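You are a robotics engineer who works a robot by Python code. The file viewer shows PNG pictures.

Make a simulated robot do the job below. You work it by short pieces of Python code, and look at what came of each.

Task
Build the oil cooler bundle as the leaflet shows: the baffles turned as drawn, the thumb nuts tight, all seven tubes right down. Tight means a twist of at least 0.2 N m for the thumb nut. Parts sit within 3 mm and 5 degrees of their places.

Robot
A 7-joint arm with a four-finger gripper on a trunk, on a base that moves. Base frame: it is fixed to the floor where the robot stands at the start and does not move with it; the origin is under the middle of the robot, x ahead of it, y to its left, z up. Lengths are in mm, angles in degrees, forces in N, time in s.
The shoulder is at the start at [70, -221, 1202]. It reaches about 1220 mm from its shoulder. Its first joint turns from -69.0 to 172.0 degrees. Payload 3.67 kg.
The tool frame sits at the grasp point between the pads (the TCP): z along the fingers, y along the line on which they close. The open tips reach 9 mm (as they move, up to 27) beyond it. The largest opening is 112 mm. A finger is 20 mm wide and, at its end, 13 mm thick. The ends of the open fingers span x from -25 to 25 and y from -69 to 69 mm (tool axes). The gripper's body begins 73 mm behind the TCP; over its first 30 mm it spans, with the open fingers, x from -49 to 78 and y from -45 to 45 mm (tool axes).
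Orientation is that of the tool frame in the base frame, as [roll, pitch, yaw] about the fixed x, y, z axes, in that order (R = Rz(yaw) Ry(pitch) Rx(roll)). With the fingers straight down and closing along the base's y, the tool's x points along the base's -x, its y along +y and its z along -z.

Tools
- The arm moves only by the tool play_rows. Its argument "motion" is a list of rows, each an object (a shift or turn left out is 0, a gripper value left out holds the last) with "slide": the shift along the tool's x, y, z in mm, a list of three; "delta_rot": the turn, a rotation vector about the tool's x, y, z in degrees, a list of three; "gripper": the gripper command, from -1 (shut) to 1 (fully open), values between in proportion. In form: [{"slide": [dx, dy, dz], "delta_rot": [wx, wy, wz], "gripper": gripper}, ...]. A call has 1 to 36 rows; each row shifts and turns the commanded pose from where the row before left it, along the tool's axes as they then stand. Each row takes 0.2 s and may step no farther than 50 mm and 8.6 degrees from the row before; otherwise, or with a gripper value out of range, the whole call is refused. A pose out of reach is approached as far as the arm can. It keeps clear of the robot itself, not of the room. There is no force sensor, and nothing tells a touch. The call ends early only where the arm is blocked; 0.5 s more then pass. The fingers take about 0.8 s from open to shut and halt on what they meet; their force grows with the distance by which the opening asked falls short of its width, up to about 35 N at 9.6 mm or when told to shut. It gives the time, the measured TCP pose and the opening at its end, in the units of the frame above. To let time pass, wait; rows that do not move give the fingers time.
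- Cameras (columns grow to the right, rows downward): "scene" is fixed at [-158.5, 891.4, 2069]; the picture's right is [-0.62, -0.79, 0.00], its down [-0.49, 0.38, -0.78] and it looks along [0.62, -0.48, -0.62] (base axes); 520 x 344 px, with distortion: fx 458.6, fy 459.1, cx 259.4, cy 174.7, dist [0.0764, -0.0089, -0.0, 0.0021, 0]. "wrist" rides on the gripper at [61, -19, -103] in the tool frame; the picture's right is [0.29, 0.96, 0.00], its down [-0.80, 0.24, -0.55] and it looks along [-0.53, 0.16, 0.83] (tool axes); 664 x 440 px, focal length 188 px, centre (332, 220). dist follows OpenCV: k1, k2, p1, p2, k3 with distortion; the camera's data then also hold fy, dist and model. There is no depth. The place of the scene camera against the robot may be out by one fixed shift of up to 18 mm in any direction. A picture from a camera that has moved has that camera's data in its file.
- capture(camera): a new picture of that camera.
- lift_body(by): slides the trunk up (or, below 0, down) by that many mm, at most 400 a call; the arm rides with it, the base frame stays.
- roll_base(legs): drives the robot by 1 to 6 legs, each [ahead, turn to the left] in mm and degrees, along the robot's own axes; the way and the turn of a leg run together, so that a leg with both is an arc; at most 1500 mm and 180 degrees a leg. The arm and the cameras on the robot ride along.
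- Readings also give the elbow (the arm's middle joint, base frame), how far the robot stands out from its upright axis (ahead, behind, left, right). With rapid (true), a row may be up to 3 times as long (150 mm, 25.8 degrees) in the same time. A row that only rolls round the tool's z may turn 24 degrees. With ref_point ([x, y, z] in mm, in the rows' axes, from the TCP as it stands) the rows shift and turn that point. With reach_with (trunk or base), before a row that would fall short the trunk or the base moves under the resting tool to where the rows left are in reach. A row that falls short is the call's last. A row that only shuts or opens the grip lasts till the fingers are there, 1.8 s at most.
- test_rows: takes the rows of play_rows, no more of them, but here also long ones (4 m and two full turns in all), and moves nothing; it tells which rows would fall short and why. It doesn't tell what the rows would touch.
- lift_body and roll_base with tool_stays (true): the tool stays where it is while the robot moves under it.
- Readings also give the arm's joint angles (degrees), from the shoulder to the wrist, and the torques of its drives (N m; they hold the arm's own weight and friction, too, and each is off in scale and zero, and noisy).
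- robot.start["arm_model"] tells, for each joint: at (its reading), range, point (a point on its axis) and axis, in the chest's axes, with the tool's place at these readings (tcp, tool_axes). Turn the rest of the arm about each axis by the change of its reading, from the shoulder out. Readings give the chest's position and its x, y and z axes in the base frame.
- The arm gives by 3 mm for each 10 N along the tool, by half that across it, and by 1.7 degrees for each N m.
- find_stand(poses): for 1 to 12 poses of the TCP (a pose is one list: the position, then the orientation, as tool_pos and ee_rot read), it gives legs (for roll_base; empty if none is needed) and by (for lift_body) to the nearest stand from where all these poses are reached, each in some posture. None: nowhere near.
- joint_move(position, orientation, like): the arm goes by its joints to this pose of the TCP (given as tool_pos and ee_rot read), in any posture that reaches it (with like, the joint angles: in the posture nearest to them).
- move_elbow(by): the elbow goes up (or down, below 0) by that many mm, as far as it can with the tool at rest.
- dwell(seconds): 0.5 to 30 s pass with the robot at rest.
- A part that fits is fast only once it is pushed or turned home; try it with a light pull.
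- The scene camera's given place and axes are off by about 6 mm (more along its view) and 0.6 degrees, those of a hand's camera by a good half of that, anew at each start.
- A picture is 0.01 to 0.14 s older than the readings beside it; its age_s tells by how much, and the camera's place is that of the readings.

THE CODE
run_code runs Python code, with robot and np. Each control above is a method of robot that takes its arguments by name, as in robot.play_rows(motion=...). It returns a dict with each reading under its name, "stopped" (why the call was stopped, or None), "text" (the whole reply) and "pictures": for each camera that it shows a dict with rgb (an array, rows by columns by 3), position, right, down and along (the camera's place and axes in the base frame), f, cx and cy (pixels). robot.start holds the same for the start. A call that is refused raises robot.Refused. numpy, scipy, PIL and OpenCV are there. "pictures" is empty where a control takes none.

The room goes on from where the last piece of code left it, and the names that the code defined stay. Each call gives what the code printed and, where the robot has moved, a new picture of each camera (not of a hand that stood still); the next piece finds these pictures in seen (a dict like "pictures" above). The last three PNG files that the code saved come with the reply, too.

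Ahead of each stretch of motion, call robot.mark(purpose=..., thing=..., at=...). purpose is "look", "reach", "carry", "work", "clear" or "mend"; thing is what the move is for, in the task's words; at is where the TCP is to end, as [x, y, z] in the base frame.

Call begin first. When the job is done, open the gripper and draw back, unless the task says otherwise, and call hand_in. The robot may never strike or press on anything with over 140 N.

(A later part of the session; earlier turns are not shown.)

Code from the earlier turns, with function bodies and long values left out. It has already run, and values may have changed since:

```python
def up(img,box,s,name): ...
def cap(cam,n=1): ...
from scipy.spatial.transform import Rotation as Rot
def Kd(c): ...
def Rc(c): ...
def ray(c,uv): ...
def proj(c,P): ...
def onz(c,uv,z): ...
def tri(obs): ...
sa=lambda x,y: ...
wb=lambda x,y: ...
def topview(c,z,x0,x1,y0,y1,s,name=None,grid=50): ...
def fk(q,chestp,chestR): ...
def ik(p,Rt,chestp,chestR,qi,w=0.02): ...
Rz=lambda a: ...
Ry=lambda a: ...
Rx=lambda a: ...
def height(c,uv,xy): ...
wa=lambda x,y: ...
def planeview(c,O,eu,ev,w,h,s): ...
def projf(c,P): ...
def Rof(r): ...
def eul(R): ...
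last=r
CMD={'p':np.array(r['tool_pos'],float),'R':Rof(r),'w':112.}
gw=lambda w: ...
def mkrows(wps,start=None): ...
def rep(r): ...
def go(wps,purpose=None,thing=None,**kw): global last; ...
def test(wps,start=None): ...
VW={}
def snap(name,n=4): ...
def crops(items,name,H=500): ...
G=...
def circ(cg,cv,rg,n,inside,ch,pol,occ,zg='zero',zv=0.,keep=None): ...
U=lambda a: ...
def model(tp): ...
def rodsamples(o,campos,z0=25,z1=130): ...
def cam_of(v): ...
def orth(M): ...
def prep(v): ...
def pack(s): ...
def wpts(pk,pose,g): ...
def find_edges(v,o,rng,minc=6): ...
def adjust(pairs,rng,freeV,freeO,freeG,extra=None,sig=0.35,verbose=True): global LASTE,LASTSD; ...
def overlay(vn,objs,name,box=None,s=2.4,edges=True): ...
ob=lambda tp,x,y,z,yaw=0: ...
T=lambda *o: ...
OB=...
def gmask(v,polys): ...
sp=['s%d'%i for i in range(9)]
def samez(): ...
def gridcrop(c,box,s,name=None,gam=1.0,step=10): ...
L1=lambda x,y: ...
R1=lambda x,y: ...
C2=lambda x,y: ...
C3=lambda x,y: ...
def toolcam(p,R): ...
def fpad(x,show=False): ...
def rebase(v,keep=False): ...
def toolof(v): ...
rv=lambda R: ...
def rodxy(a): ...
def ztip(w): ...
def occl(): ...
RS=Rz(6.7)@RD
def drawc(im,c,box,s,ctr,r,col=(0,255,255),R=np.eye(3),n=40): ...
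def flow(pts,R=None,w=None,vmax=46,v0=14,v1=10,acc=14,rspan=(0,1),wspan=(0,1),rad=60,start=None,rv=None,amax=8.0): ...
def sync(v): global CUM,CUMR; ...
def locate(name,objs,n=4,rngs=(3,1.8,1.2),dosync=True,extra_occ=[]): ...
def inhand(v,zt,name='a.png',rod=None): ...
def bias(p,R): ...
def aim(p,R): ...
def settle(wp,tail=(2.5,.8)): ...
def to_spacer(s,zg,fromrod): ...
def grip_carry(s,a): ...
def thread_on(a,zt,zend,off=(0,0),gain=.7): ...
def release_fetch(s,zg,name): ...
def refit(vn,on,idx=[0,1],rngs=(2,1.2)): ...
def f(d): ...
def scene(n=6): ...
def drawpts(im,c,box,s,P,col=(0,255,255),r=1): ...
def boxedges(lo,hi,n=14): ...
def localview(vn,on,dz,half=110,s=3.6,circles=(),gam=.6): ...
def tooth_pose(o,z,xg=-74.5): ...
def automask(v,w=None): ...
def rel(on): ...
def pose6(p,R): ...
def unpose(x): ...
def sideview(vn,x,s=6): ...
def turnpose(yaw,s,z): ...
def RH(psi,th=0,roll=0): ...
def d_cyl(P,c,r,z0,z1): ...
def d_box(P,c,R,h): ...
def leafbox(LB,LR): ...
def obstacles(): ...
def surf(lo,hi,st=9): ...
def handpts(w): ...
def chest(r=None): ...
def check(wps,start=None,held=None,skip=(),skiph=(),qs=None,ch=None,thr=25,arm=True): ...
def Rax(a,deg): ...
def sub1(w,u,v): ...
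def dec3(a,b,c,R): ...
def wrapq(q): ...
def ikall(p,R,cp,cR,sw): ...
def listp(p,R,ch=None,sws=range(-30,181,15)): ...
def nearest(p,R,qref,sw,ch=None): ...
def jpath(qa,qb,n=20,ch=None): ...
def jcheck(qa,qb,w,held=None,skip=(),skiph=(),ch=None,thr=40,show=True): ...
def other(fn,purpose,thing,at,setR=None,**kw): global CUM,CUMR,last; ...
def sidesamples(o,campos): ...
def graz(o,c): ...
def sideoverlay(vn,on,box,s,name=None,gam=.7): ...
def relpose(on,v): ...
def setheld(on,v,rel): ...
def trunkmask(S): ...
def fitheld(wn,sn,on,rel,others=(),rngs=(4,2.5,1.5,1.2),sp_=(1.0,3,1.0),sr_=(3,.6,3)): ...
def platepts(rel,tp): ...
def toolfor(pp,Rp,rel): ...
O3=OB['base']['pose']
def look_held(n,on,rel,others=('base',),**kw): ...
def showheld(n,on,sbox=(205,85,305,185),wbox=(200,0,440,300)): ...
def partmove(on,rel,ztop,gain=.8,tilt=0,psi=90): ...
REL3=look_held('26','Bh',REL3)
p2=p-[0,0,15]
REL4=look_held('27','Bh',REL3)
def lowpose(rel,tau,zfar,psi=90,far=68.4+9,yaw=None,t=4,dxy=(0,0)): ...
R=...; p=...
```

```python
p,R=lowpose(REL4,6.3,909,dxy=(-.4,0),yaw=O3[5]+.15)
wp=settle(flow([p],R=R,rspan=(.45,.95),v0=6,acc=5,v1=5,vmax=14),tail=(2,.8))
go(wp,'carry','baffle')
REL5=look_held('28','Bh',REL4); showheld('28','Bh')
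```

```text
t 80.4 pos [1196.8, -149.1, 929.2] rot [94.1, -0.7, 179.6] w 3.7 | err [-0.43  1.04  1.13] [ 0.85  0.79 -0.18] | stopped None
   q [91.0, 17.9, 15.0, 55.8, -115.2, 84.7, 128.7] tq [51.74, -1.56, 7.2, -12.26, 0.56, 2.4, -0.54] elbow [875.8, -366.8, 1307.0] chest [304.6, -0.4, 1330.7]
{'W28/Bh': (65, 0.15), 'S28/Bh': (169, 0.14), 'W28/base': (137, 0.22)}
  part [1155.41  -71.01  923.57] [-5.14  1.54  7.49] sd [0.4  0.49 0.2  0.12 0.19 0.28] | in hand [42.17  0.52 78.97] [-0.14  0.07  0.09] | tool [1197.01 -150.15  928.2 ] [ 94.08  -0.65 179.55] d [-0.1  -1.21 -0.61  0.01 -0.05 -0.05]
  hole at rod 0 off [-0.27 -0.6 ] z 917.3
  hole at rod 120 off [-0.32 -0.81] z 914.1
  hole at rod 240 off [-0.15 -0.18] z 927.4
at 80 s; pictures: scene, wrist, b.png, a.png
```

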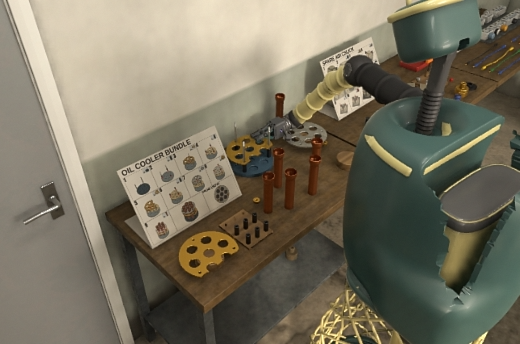

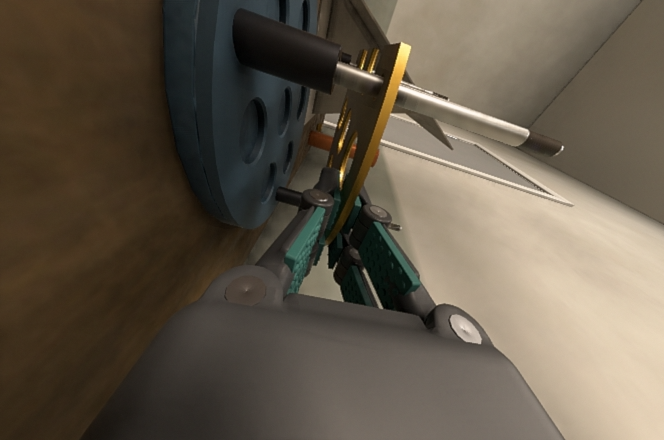

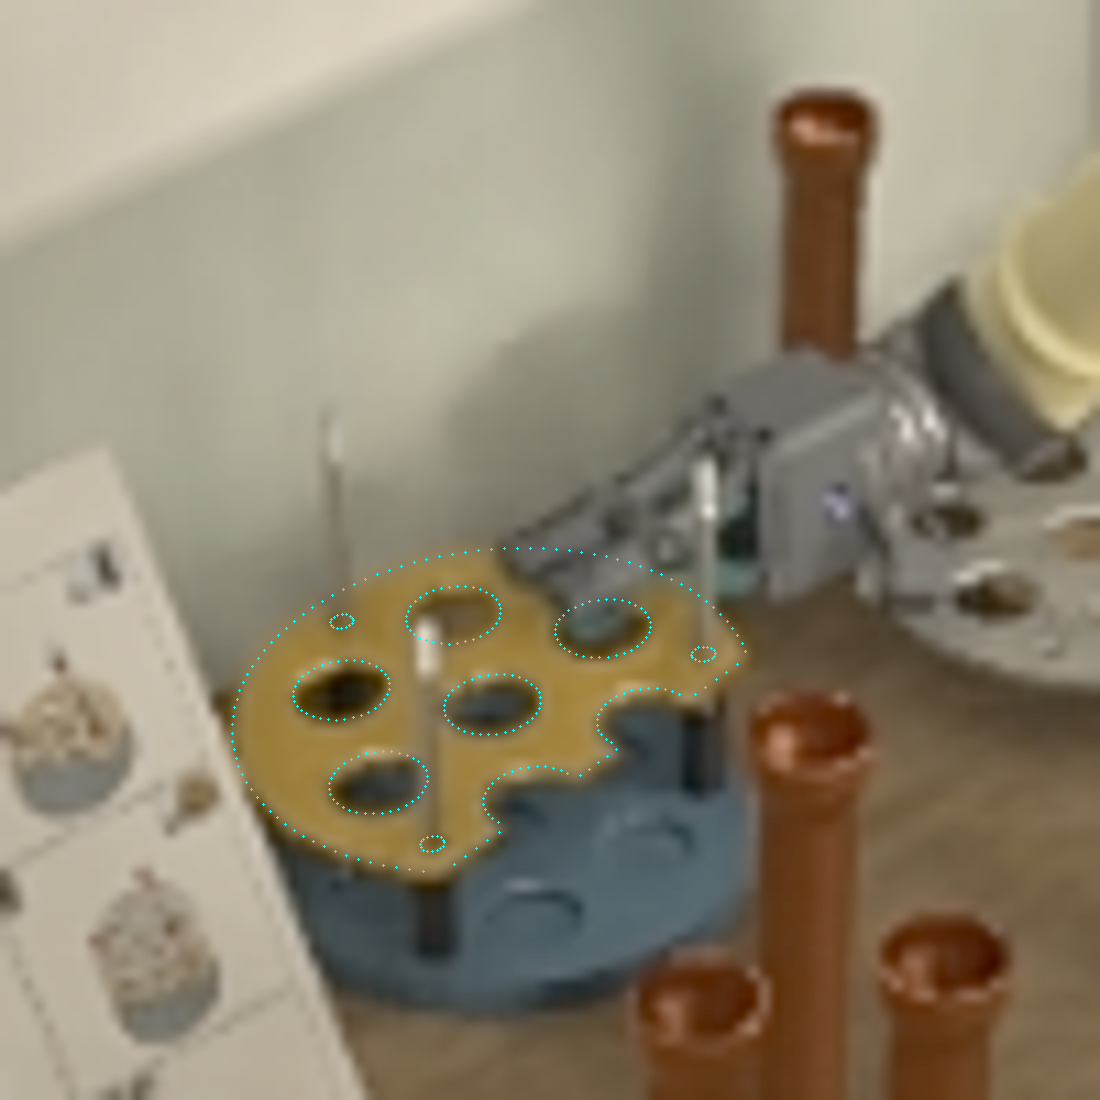

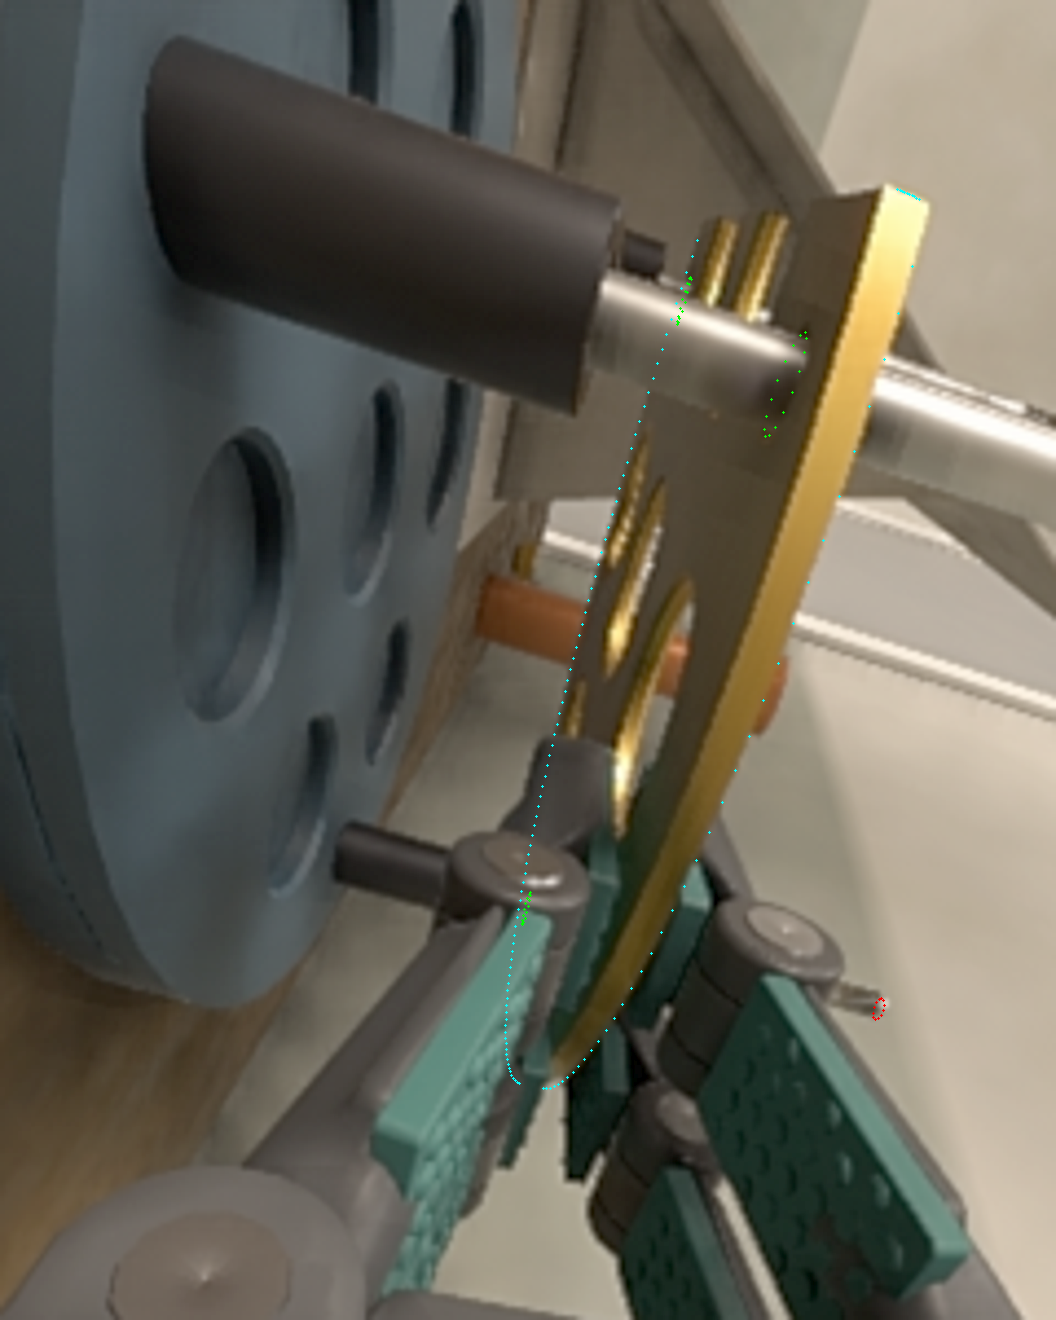

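```python
go([dict(w=8),dict(w=14),dict(w=22),dict(w=32),dict(w=43),dict(w=54),dict(n=1)],'clear','baffle')
v=snap('W29',6); rebase(v); automask(v); S=scene(10); VW['S29']=S; S['occl']=[]; trunkmask(S)
OB['Bh']['pose']=np.r_[O3[:2],910.8,0,0,O3[5]]
for rg in(3,2,1.2): adjust([('W29','Bh'),('S29','Bh'),('W29','base')],rg,{'W29':(.7,.15)},{'Bh':range(6)},[])
p,R=unpose(OB['Bh']['pose']); print(p,eul(R),toolof(v)[0],eul(toolof(v)[1])); sync(v); showheld('29','Bh')
```

```text
t 83.6 pos [1197.7, -147.7, 926.5] rot [94.8, -0.4, 179.5] w 53.8 | err [ 0.69  2.45 -1.7 ] [-0.72 -0.25 -0.05] | stopped None
   q [91.1, 17.7, 14.6, 55.9, -115.3, 84.3, 128.2] tq [50.67, -1.32, 8.24, -14.5, 0.91, 1.35, -0.2] elbow [871.9, -369.6, 1306.3] chest [305.6, 0.1, 1330.5]
W29/Bh:64,1.20 S29/Bh:168,0.44 W29/base:139,0.38
W29/Bh:47,0.38 S29/Bh:174,0.37 W29/base:129,0.28
W29/Bh:36,0.28 S29/Bh:165,0.34 W29/base:111,0.22
[1165.56  -81.28  910.46] [-0.81  0.94 12.8 ] [1197.08 -148.98  925.97] [ 94.76  -0.35 179.66]
at 84 s; pictures: scene, wrist, b.png, a.png
```

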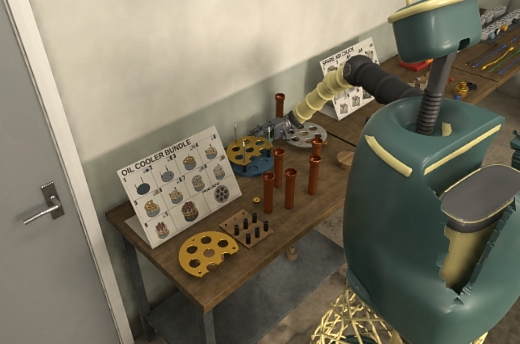

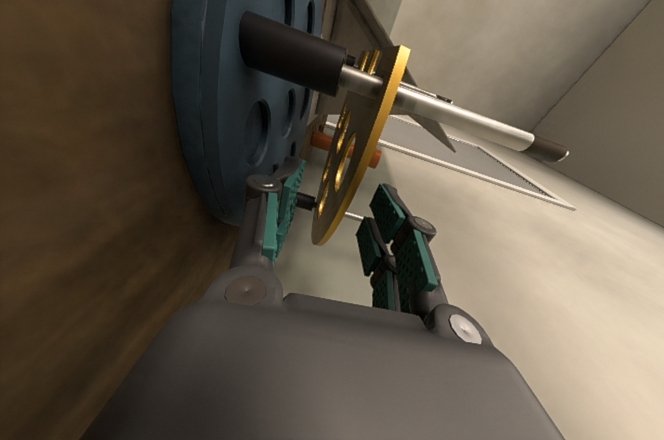

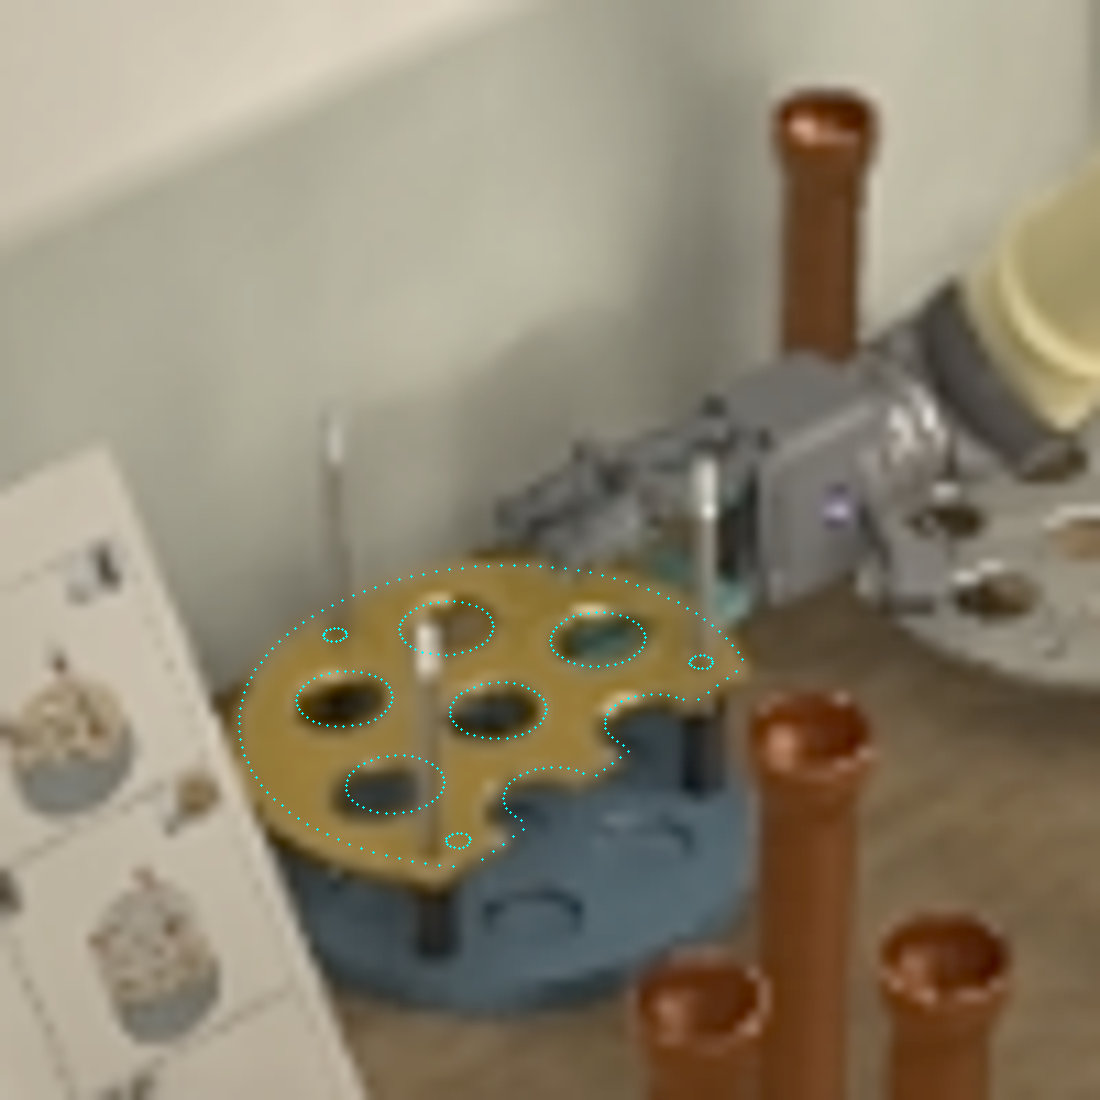

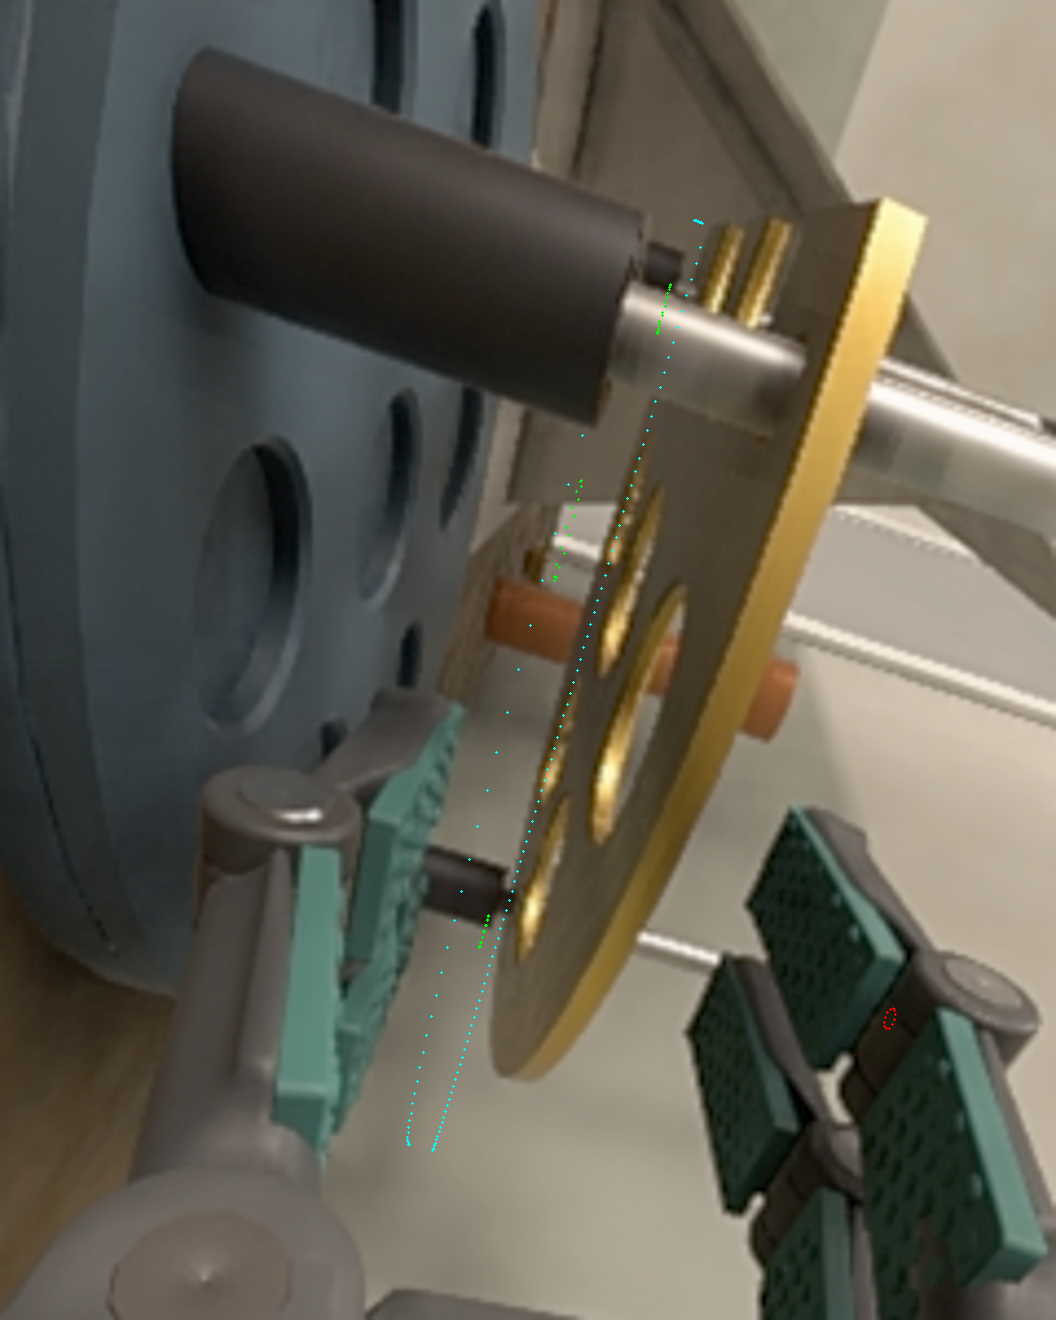

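```python
def holes(on):
    po,Ro=unpose(OB[on]['pose']); t=G['tB'] if OB[on]['type']=='baffle' else G['tT']; print('  part',po,eul(Ro))
    for a in(0,120,240):
        h=po+Ro@(G['Rrod']*U(a)-[0,0,t]); b=min((0,120,240),key=lambda b:np.linalg.norm(rodxy(b)-h[:2])); print('  hole at rod',b,'off',h[:2]-rodxy(b),'z',round(h[2],1))
v=VW['W29']; v['d'][:]=0
OB['Bh']['pose']=pose6([1155.4,-71,919.0],Rot.from_euler('xyz',[-5.5,2.5,7.5],degrees=True).as_matrix())
def onrods(on): return lambda: np.r_[(OB[on]['pose'][:2]-O3[:2])/1.0]
for rg in(4,3,2,1.2): adjust([('W29','Bh'),('S29','Bh'),('W29','base')],rg,{'W29':(.7,.15)},{'Bh':range(6)},[],onrods('Bh'))
holes('Bh'); print(toolof(v)[0],eul(toolof(v)[1])); sync(v); showheld('29','Bh')
```

```text
W29/Bh:127,0.14 S29/Bh:185,0.19 W29/base:149,0.52
W29/Bh:128,0.13 S29/Bh:186,0.20 W29/base:143,0.37
W29/Bh:126,0.12 S29/Bh:186,0.20 W29/base:128,0.27
W29/Bh:122,0.10 S29/Bh:180,0.19 W29/base:107,0.21
  part [1155.21  -70.39  919.72] [-5.13  3.13  8.12]
  hole at rod 0 off [-0.8   0.93] z 911.0
  hole at rod 120 off [-1.5 -0.8] z 911.4
  hole at rod 240 off [0.64 0.1 ] z 924.8
[1197.12 -149.37  926.09] [ 94.71  -0.36 179.67]
at 84 s; pictures: b.png, a.png
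```

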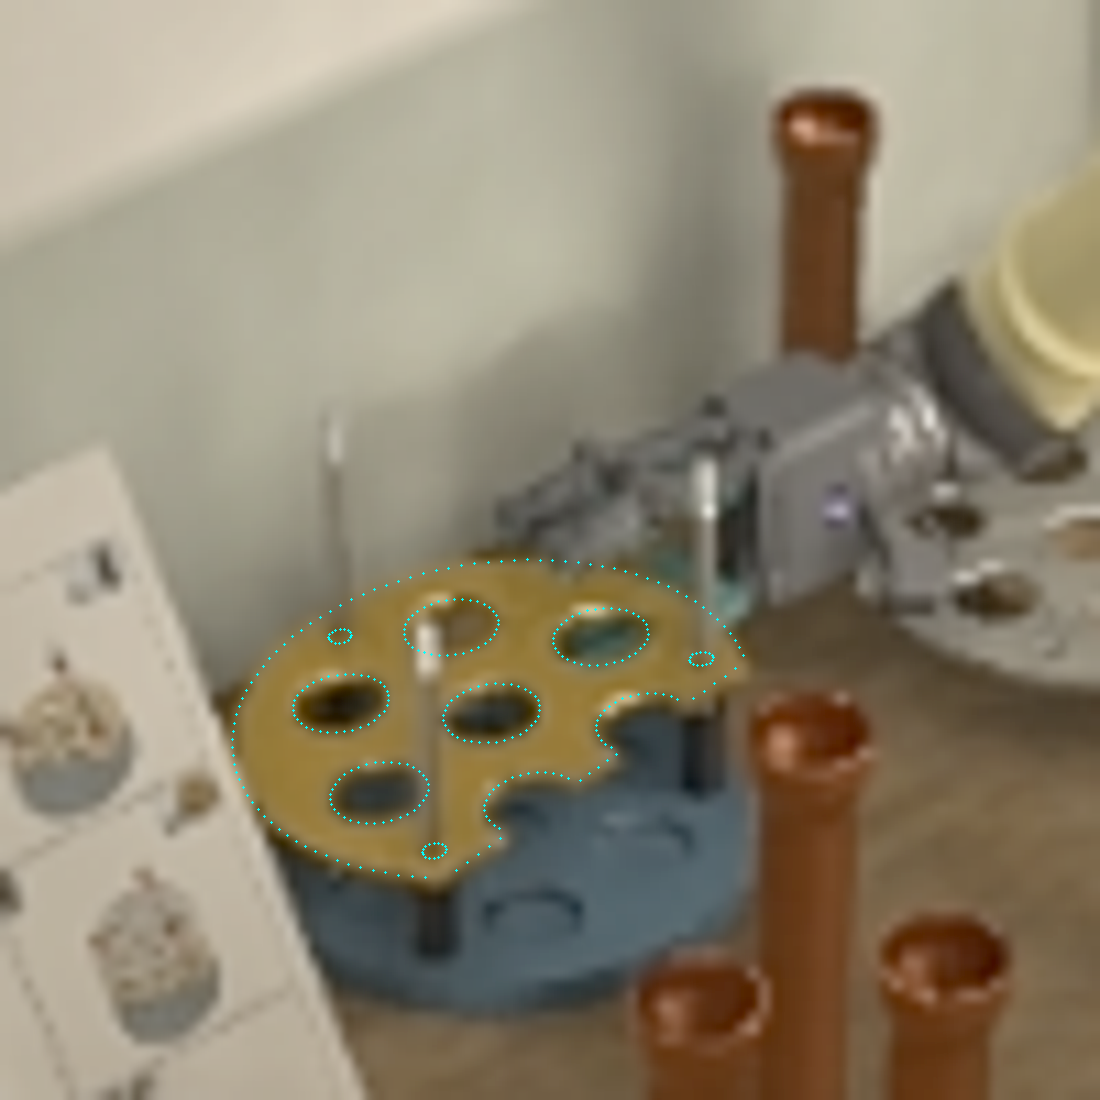

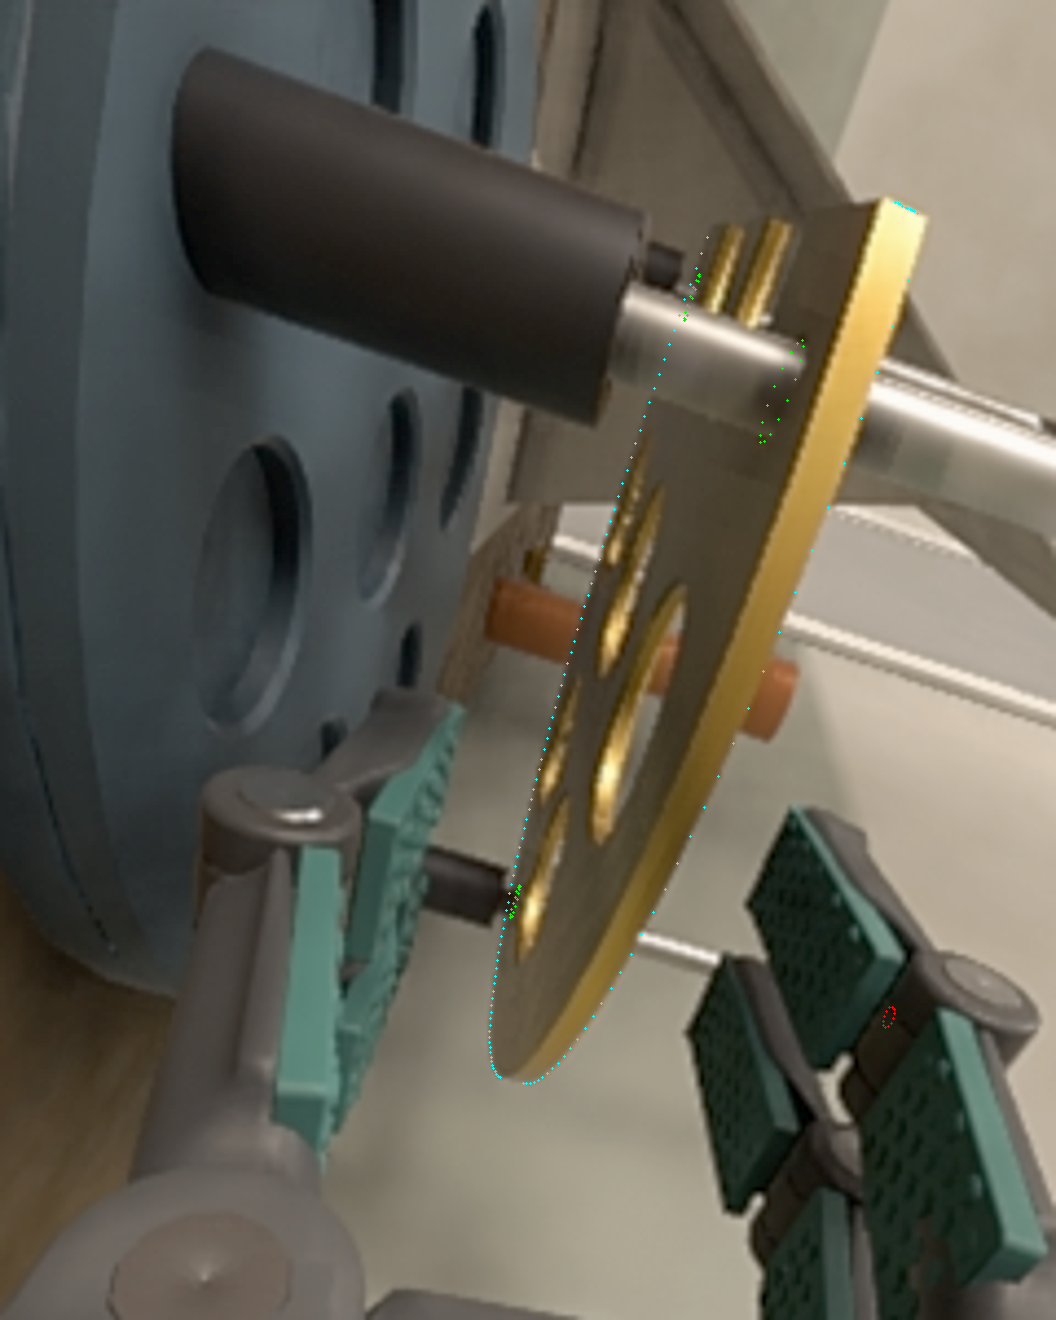

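```python
c=CMD['p'].copy(); r3=rodxy(240); Rp=RH(90,8)
wp=flow([c+[0,-66,12]],v0=12,v1=20,vmax=24)
_,st=mkrows(wp)
wp+=settle(flow([[1170,-222,960],[r3[0],-205,958],[r3[0],-184.5,953]],R=Rp,w=0,start=st,v0=18,v1=7,vmax=28,wspan=(.15,.7),rspan=(0,.6),rad=20))
OB['Bh2']=dict(OB['Bh']); OB['Bx']=dict(type='baffle',pose=np.r_[O3[:2],925,0,0,0])
check(wp,thr=15,skip=('Bx',)); del OB['Bx'],OB['Bh2']
go(wp,'mend','baffle')
v=locate('W30',['base','Bh'],n=5)
up(v['rgb'],(150,0,500,300),4,'a.png')
```

```text
11 rows; near: {('hand', 'top'): (6.1, 0), ('neck', 'top'): (14.9, 0), ('ball', 'top'): (12.2, 0), ('hand', 'Bh2'): (10.8, 2), ('hand', 'rod240'): (4.3, 10)}
  q min [  91.     18.31    9.54   53.37 -119.24   80.06  119.94    0.  ] max [ 100.93   23.45   14.3    73.97 -115.62   88.78  129.91    0.  ] end [ 100.8    22.66   10.18   73.97 -118.43   80.06  119.94    0.  ] elbow [ 857.2  -413.83 1385.34]
t 86.1 pos [1123.6, -182.4, 952.7] rot [98.1, 0.4, -179.9] w 0.0 | err [ 0.98  2.1  -0.3 ] [-0.1 -0.4  0.1] | stopped None
   q [100.9, 22.5, 10.3, 74.0, -118.4, 79.7, 119.8] tq [47.62, -2.15, 7.88, -11.51, 0.58, 1.55, -0.32] elbow [853.7, -415.4, 1389.5] chest [305.5, 0.4, 1330.0]
W30 base:146,0.19 Bh:43,0.23
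  tool [1123.03 -183.13  951.8 ] [  98.24    0.3  -179.96] d [-0.38 -0.62 -1.33 -0.03  0.06 -0.06] -cmd [ 0.41  1.37 -1.2 ] [-0.24 -0.3   0.04] cum [1.94 0.54 0.92] [-0.27 -0.35  0.13]
at 86 s; pictures: scene, wrist, a.png
```

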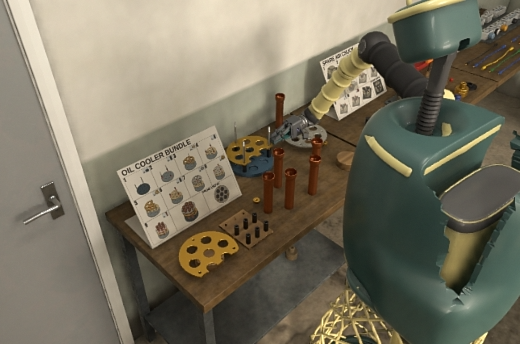

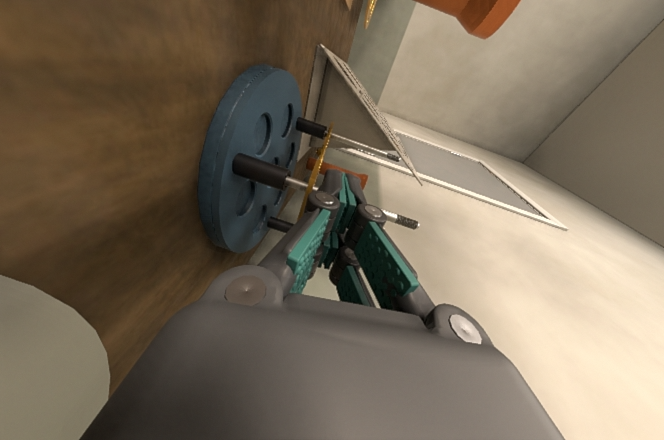

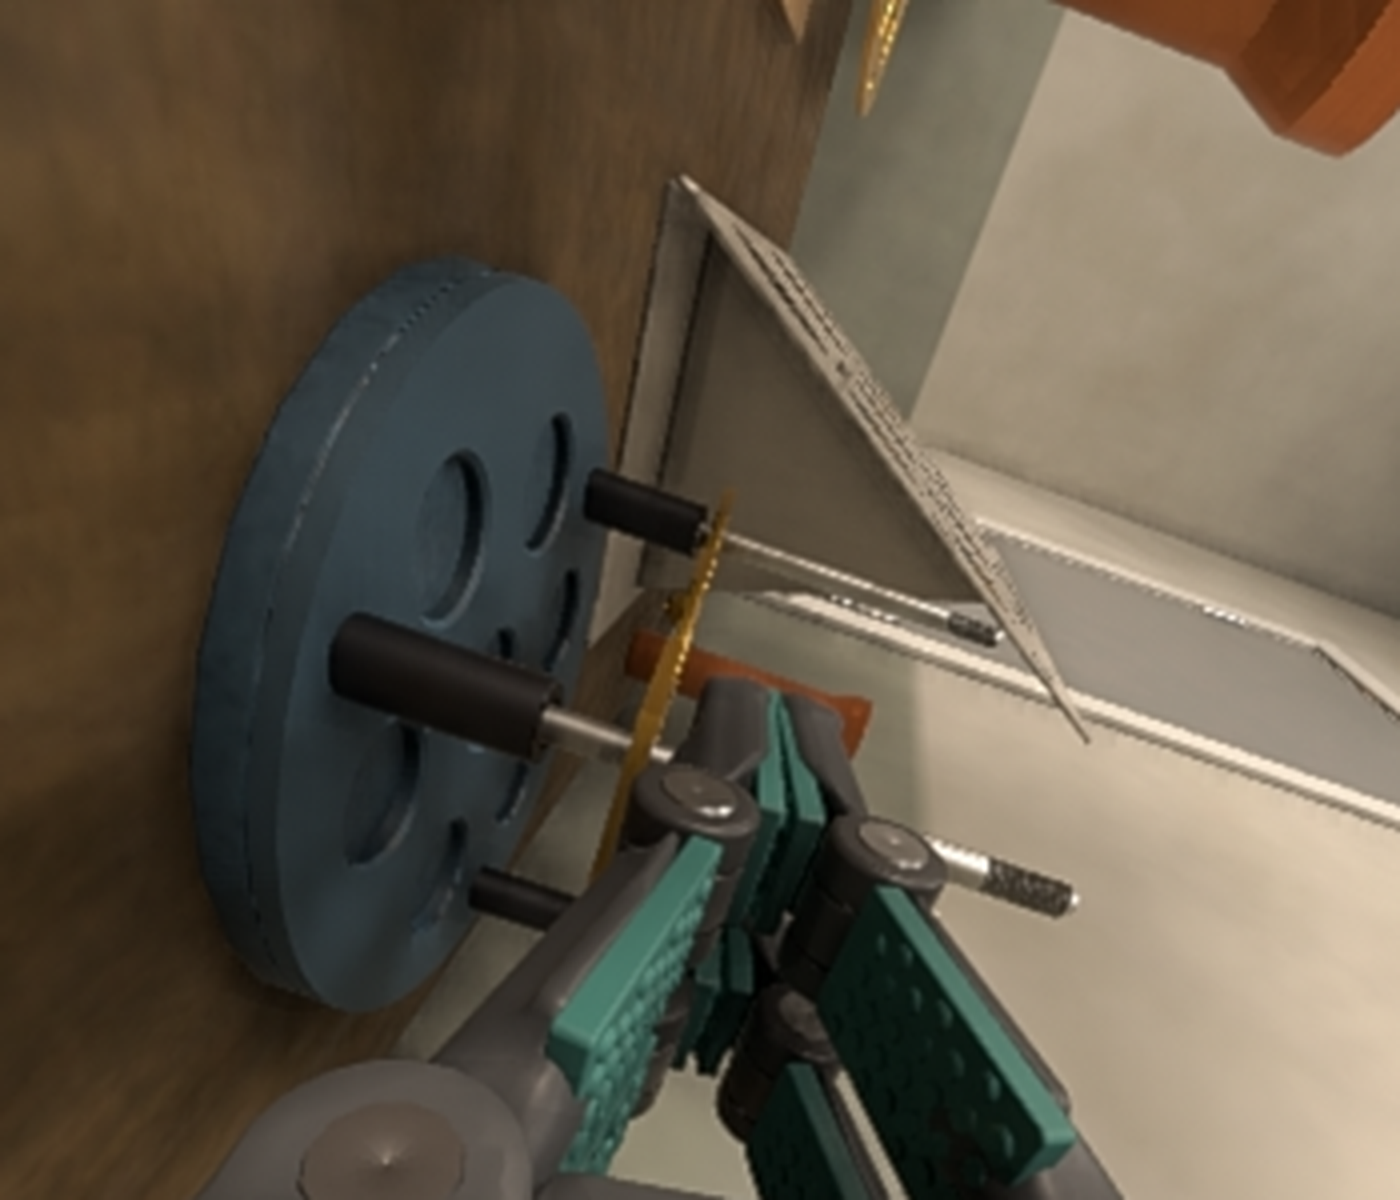

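```python
c=CMD['p'].copy()
go([dict(p=[c[0],-183.8,947],R=Rp),dict(p=[c[0],-183.8,937],v=2.5)],'mend','baffle')
v=locate('W31',['base'],n=5)
up(v['rgb'],(150,0,500,300),4,'a.png')
```

```text
t 87.4 pos [1123.5, -184.4, 936.9] rot [97.7, -0.1, 180.0] w 0.0 | err [ 0.47 -0.6  -0.1 ] [ 0.3  0.1 -0. ] | stopped None
   q [98.7, 22.9, 11.4, 72.1, -119.1, 80.0, 120.1] tq [47.97, -2.44, 7.96, -10.84, 0.73, 1.62, -0.28] elbow [856.6, -415.1, 1371.1] chest [304.6, 0.5, 1333.0]
W31 base:119,0.20
  tool [1123.24 -184.91  937.34] [  97.77   -0.07 -179.96] d [-0.37 -0.18 -0.4  -0.05 -0.01  0.01] -cmd [ 0.21 -1.11  0.34] [0.23 0.07 0.04] cum [ 2.14 -0.57  1.26] [-0.04 -0.27  0.18]
at 87 s; pictures: scene, wrist, a.png
```

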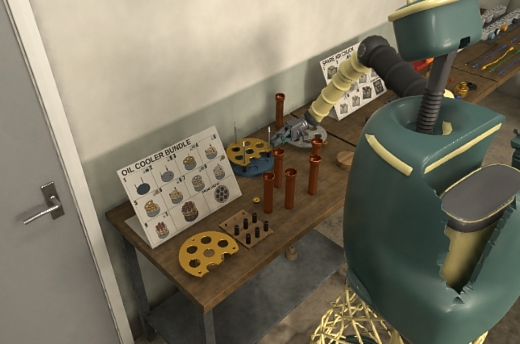

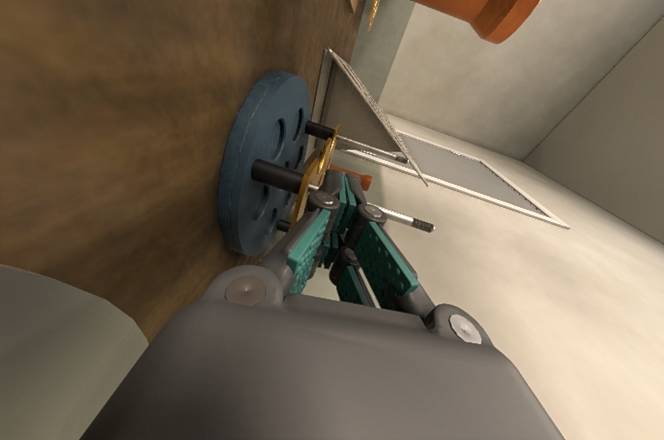

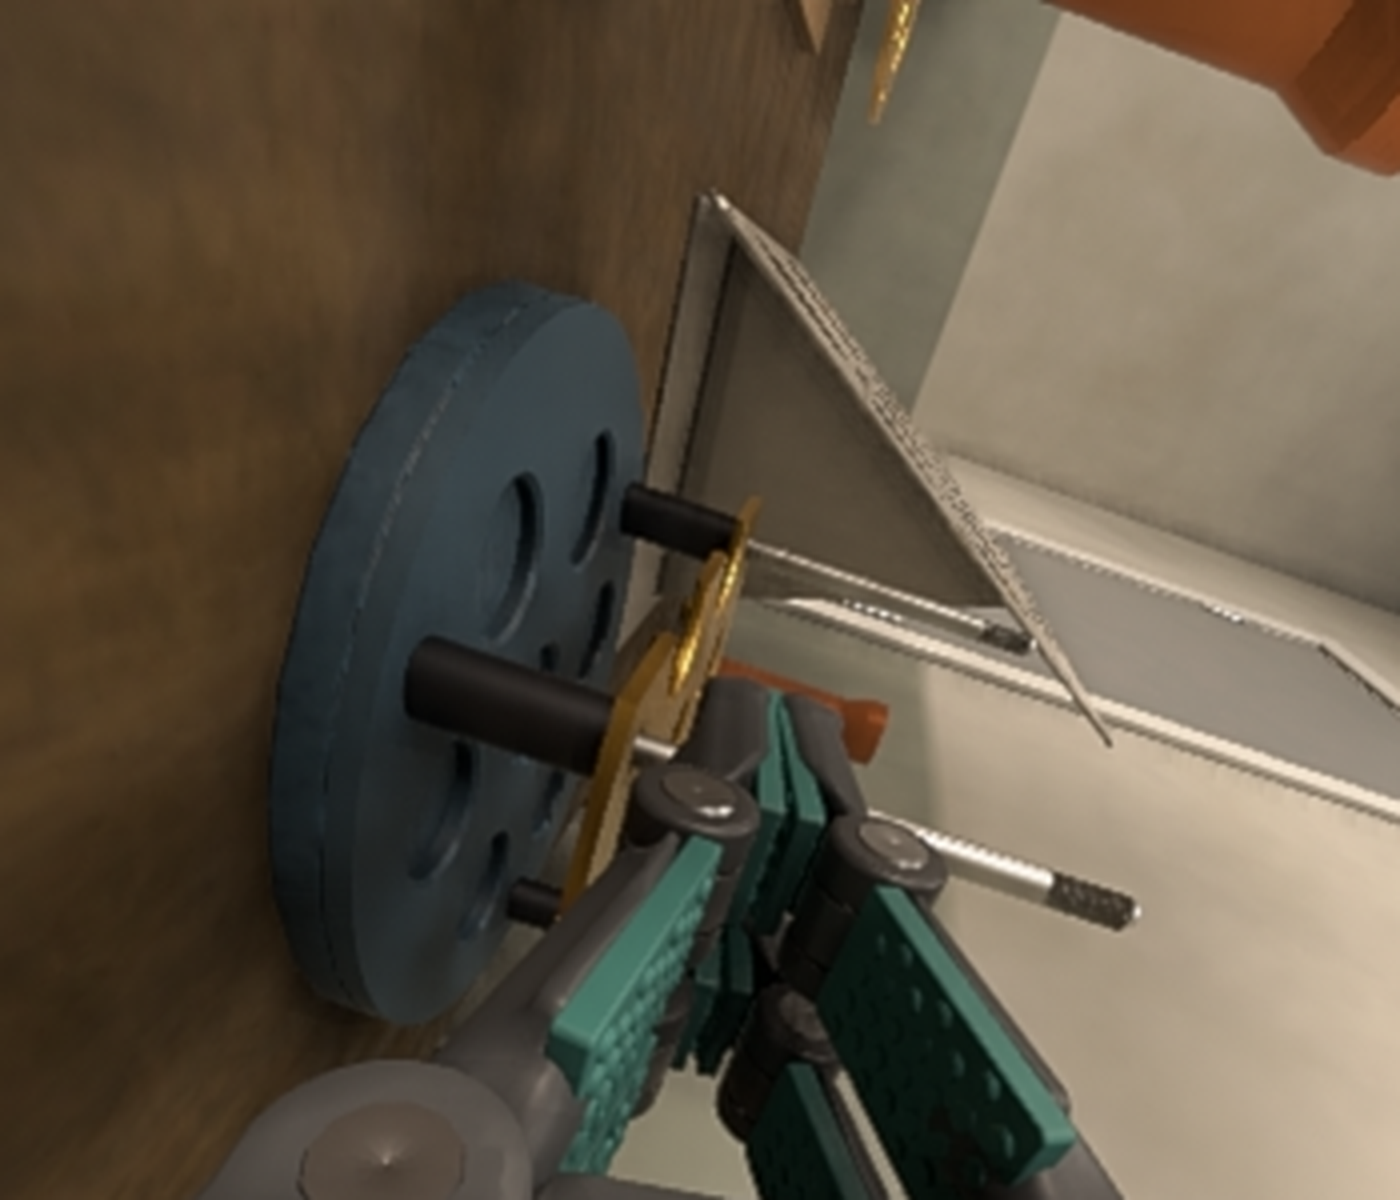

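```python
S=scene(10); VW['S31']=S; S['occl']=[]; trunkmask(S)
OB['Bh']['pose']=np.r_[O3[:2],910.8,0,0,O3[5]]
for rg in(2,1.2): adjust([('W31','Bh'),('S31','Bh'),('W31','base')],rg,{'W31':(.7,.15)},{'Bh':range(6)},[],onrods('Bh'))
holes('Bh'); OB['B1']=dict(type='baffle',pose=OB['Bh']['pose'].copy()); STACK=910.6
def listp(p,R,ch=None,sws=range(-30,181,15)):
    cp,cR=ch or chest()
    for sw in sws:
        for q,m,e in ikall(np.array(p,float),R,cp,cR,sw):
            if m>0: print(' sw',sw,q.round(0),'margin',round(m),'elbow',e.round(0))
print('rack'); listp([836,187,910],RS,sws=(0,15,30,45))
print('front'); listp([772,225,910],RS,sws=(0,15,30,45))
print('rod'); listp([1241,-60,1075],RS,sws=(15,30))
qn=np.array(last['joint angles'])
for ps,pe in(([1122,-205,1090],[900,60,1130]),([1122,-205,1060],[860,150,1100]),([1122,-205,1090],[842,143,1100])):
    qa=nearest(ps,Rp,qn,25); qb=nearest(pe,RS,np.array([134,-13,35,108,-32,-31,55]),25); print(qa.round(0),qb.round(0)); jcheck(qa,qb,0,thr=60)
```

```text
W31/Bh:53,0.29 S31/Bh:180,0.15 W31/base:138,0.26
W31/Bh:46,0.10 S31/Bh:177,0.15 W31/base:119,0.20
  part [1155.86  -71.06  911.44] [0.04 0.27 7.85]
  hole at rod 0 off [0.18 0.27] z 907.0
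  hole at rod 120 off [-0.13 -0.5 ] z 907.7
  hole at rod 240 off [ 0.68 -0.39] z 907.6
rack
 sw 30 [117. -14.  39. 108. -68. -31.  90.] margin 9 elbow [ 831.  -72. 1537.]
 sw 30 [117. -14.  39. 108. 112.  31. -90.] margin 9 elbow [ 831.  -72. 1537.]
 sw 45 [109.  -5.  47. 108. -81. -43.  95.] margin 18 elbow [ 870. -144. 1479.]
 sw 45 [109.  -5.  47. 108.  99.  43. -85.] margin 18 elbow [ 870. -144. 1479.]
front
 sw 30 [119. -19.  42. 111. -72. -30. 100.] margin 4 elbow [ 811.  -24. 1541.]
 sw 30 [119. -19.  42. 111. 108.  30. -80.] margin 4 elbow [ 811.  -24. 1541.]
 sw 45 [110. -11.  49. 111. -83. -42. 105.] margin 12 elbow [ 858.  -93. 1483.]
 sw 45 [110. -11.  49. 111.  97.  42. -75.] margin 12 elbow [ 858.  -93. 1483.]
rod
 sw 15 [118.  -1.  18.  65. -18. -55.  14.] margin 22 elbow [ 851. -195. 1544.]
 sw 15 [ 118.   -1.   18.   65.  162.   55. -166.] margin 2 elbow [ 851. -195. 1544.]
 sw 30 [115.   6.  31.  65. -36. -59.  23.] margin 29 elbow [ 861. -252. 1520.]
 sw 30 [ 115.    6.   31.   65.  144.   59. -157.] margin 15 elbow [ 861. -252. 1520.]
[ 114.   30.   14.   82. -127.   76.  128.] [139.   2.  37. 116. -42. -39.  57.]
near {('hand', 'rod240'): (59.7, 0), ('hand', 'leaflet'): (26.4, 16)}
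[[1122.0, -205.0, 1090.0], [1167.0, -135.0, 1118.0], [1193.0, -75.0, 1140.0], [1199.0, -25.0, 1151.0], [1182.0, 15.0, 1152.0], [1141.0, 45.0, 1145.0], [1078.0, 63.0, 1135.0], [996.0, 68.0, 1128.0], [900.0, 60.0, 1130.0]]
[ 110.   30.   15.   80. -127.   76.  127.] [136.  -6.  43. 114. -44. -38.  68.]
near {('hand', 'rod240'): (33.2, 1), ('hand', 'leaflet'): (-2.9, 14)}
[[1122.0, -205.0, 1060.0], [1167.0, -118.0, 1092.0], [1191.0, -40.0, 1118.0], [1192.0, 28.0, 1133.0], [1168.0, 85.0, 1136.0], [1119.0, 129.0, 1128.0], [1048.0, 155.0, 1115.0], [960.0, 162.0, 1104.0], [860.0, 150.0, 1100.0]]
[ 114.   30.   14.   82. -127.   76.  128.] [137.  -5.  44. 116. -45. -36.  70.]
near {('hand', 'rod240'): (59.7, 0), ('hand', 'leaflet'): (1.6, 13)}
[[1122.0, -205.0, 1090.0], [1163.0, -118.0, 1119.0], [1183.0, -39.0, 1141.0], [1180.0, 30.0, 1152.0], [1153.0, 87.0, 1150.0], [1103.0, 129.0, 1138.0], [1030.0, 154.0, 1122.0], [941.0, 158.0, 1106.0], [842.0, 143.0, 1100.0]]
at 87 s; pictures: none, as the robot has not moved
```

```python
ps=[1122,-205,1085]; pe=[880,10,1115]
qa=nearest(ps,Rp,qn,25); qb=nearest(pe,RS,np.array([134,-13,35,108,-32,-31,55]),25); print(qb); jcheck(qa,qb,34,thr=60)
c=CMD['p']
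wp=flow([[c[0],c[1]-15,c[2]+25],ps],w=34,v0=14,v1=20,wspan=(.4,1),rad=12); check(wp)
go(wp,'clear','baffle')
qb=nearest(pe,RS,qb,25); jcheck(np.array(last['joint angles']),qb,34,thr=60)
other(robot.joint_move,'reach','spacer',pe,position=pe,orientation=eul(RS).tolist(),like=qb.tolist())
o=OB['s3']['pose']; p=np.r_[o[:2]+[.8,-.8],909]
wp=settle(flow([[850,125,1085],[p[0],p[1],1010],p],R=RS,v0=20,v1=10,rad=30)); check(wp,thr=15)
go(wp,'reach','spacer')
v=locate('W32',['A','base','nut1']+[k for k in sp if not OB[k].get('gone')]); refit('W32','s3'); print(OB['s3']['pose'][:2]-CMD['p'][:2])
```

```text
[140.15   5.79  34.03 121.29 -46.65 -35.58  58.74]
near {('hand', 'rod240'): (39.7, 1), ('hand', 'leaflet'): (44.2, 16)}
[[1122.0, -205.0, 1085.0], [1159.0, -139.0, 1110.0], [1179.0, -84.0, 1128.0], [1180.0, -39.0, 1137.0], [1160.0, -4.0, 1136.0], [1117.0, 19.0, 1128.0], [1053.0, 30.0, 1118.0], [973.0, 26.0, 1111.0], [880.0, 10.0, 1115.0]]
6 rows; near: {('hand', 'rod240'): (6.8, 0), ('hand', 'top'): (21.9, 0), ('hand', 'B1'): (14.3, 0)}
  q min [  99.51   23.37    7.85   72.49 -120.76   80.1   120.44    0.  ] max [ 113.89   25.47   11.05   81.73 -119.41   80.72  125.34    0.  ] end [ 113.89   25.47    7.85   81.73 -120.76   80.1   125.34    0.  ] elbow [ 821.63 -438.23 1490.75]
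t 89.1 pos [1121.3, -202.9, 1087.9] rot [98.0, -0.2, 179.7] w 34.1 | err [-0.7  2.1  2.9] [-0.23  0.13 -0.34] | stopped None
   q [114.5, 25.1, 7.4, 82.4, -120.1, 79.7, 125.1] tq [46.6, -5.39, 10.22, -13.25, 0.66, 1.46, -0.03] elbow [820.1, -437.6, 1495.5] chest [304.6, 0.9, 1333.1]
near {('hand', 'rod240'): (40.2, 1), ('hand', 'leaflet'): (49.5, 16), ('hand', 'rod120'): (52.2, 15)}
[[1122.0, -202.0, 1088.0], [1158.0, -140.0, 1106.0], [1178.0, -88.0, 1120.0], [1179.0, -45.0, 1126.0], [1159.0, -12.0, 1125.0], [1116.0, 11.0, 1118.0], [1053.0, 23.0, 1111.0], [972.0, 23.0, 1108.0], [880.0, 10.0, 1115.0]]
t 93.1 pos [879.0, 9.5, 1114.4] rot [-180.0, -0.1, -173.3] w 34.1 | err [0. 0. 0.] [0. 0. 0.] | stopped None
   q [139.8, 6.4, 34.7, 121.3, -47.5, -36.3, 59.7] tq [34.69, 1.87, 10.86, -12.02, -0.17, -0.14, 0.1] elbow [732.1, -256.5, 1707.6] chest [304.2, -0.4, 1332.5]
11 rows; near: {('hand', 's3'): (7.7, 10), ('hand', 's4'): (6.8, 10)}
  q min [124.53 -20.21  29.6  111.24 -49.65 -35.66  60.99   0.  ] max [139.27   4.49  39.61 120.8  -45.23 -18.11  74.56   0.  ] end [124.53 -20.21  29.6  111.24 -49.65 -18.11  74.56   0.  ] elbow [ 789.06  -23.54 1579.34]
t 95.7 pos [846.1, 141.8, 911.5] rot [179.9, -0.1, -173.3] w 34.1 | err [ 3.34 -0.13  2.5 ] [ 0.09  0.11 -0.  ] | stopped None
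   q [121.3, -15.2, 33.0, 111.0, -61.9, -23.4, 83.6] tq [36.55, 6.57, 8.7, -7.09, -0.02, -0.01, -0.26] elbow [812.1, -64.7, 1564.0] chest [304.6, -0.8, 1334.0]
W32 A:146,0.19 base:33,0.65 nut1:9,0.44 s0:15,0.54 s1:10,0.45 s2:13,0.53 s3:18,0.35 s5:6,0.65
  tool [844.96 142.58 908.85] [ 179.97   -0.25 -173.32] d [-0.27  0.24 -1.69 -0.07  0.1   0.03] -cmd [ 2.2   0.66 -0.15] [-0.    0.25 -0.02] cum [ 2.2   0.66 -0.15] [-0.    0.25 -0.02]
refit s3 [842.14 142.67 899.06   0.     0.     0.  ] [ 0.18 -0.06  0.    0.    0.    0.  ] {('W32', 's3'): (18, 0.19)}
[-2.82  0.08]
at 96 s; pictures: scene, wrist
```

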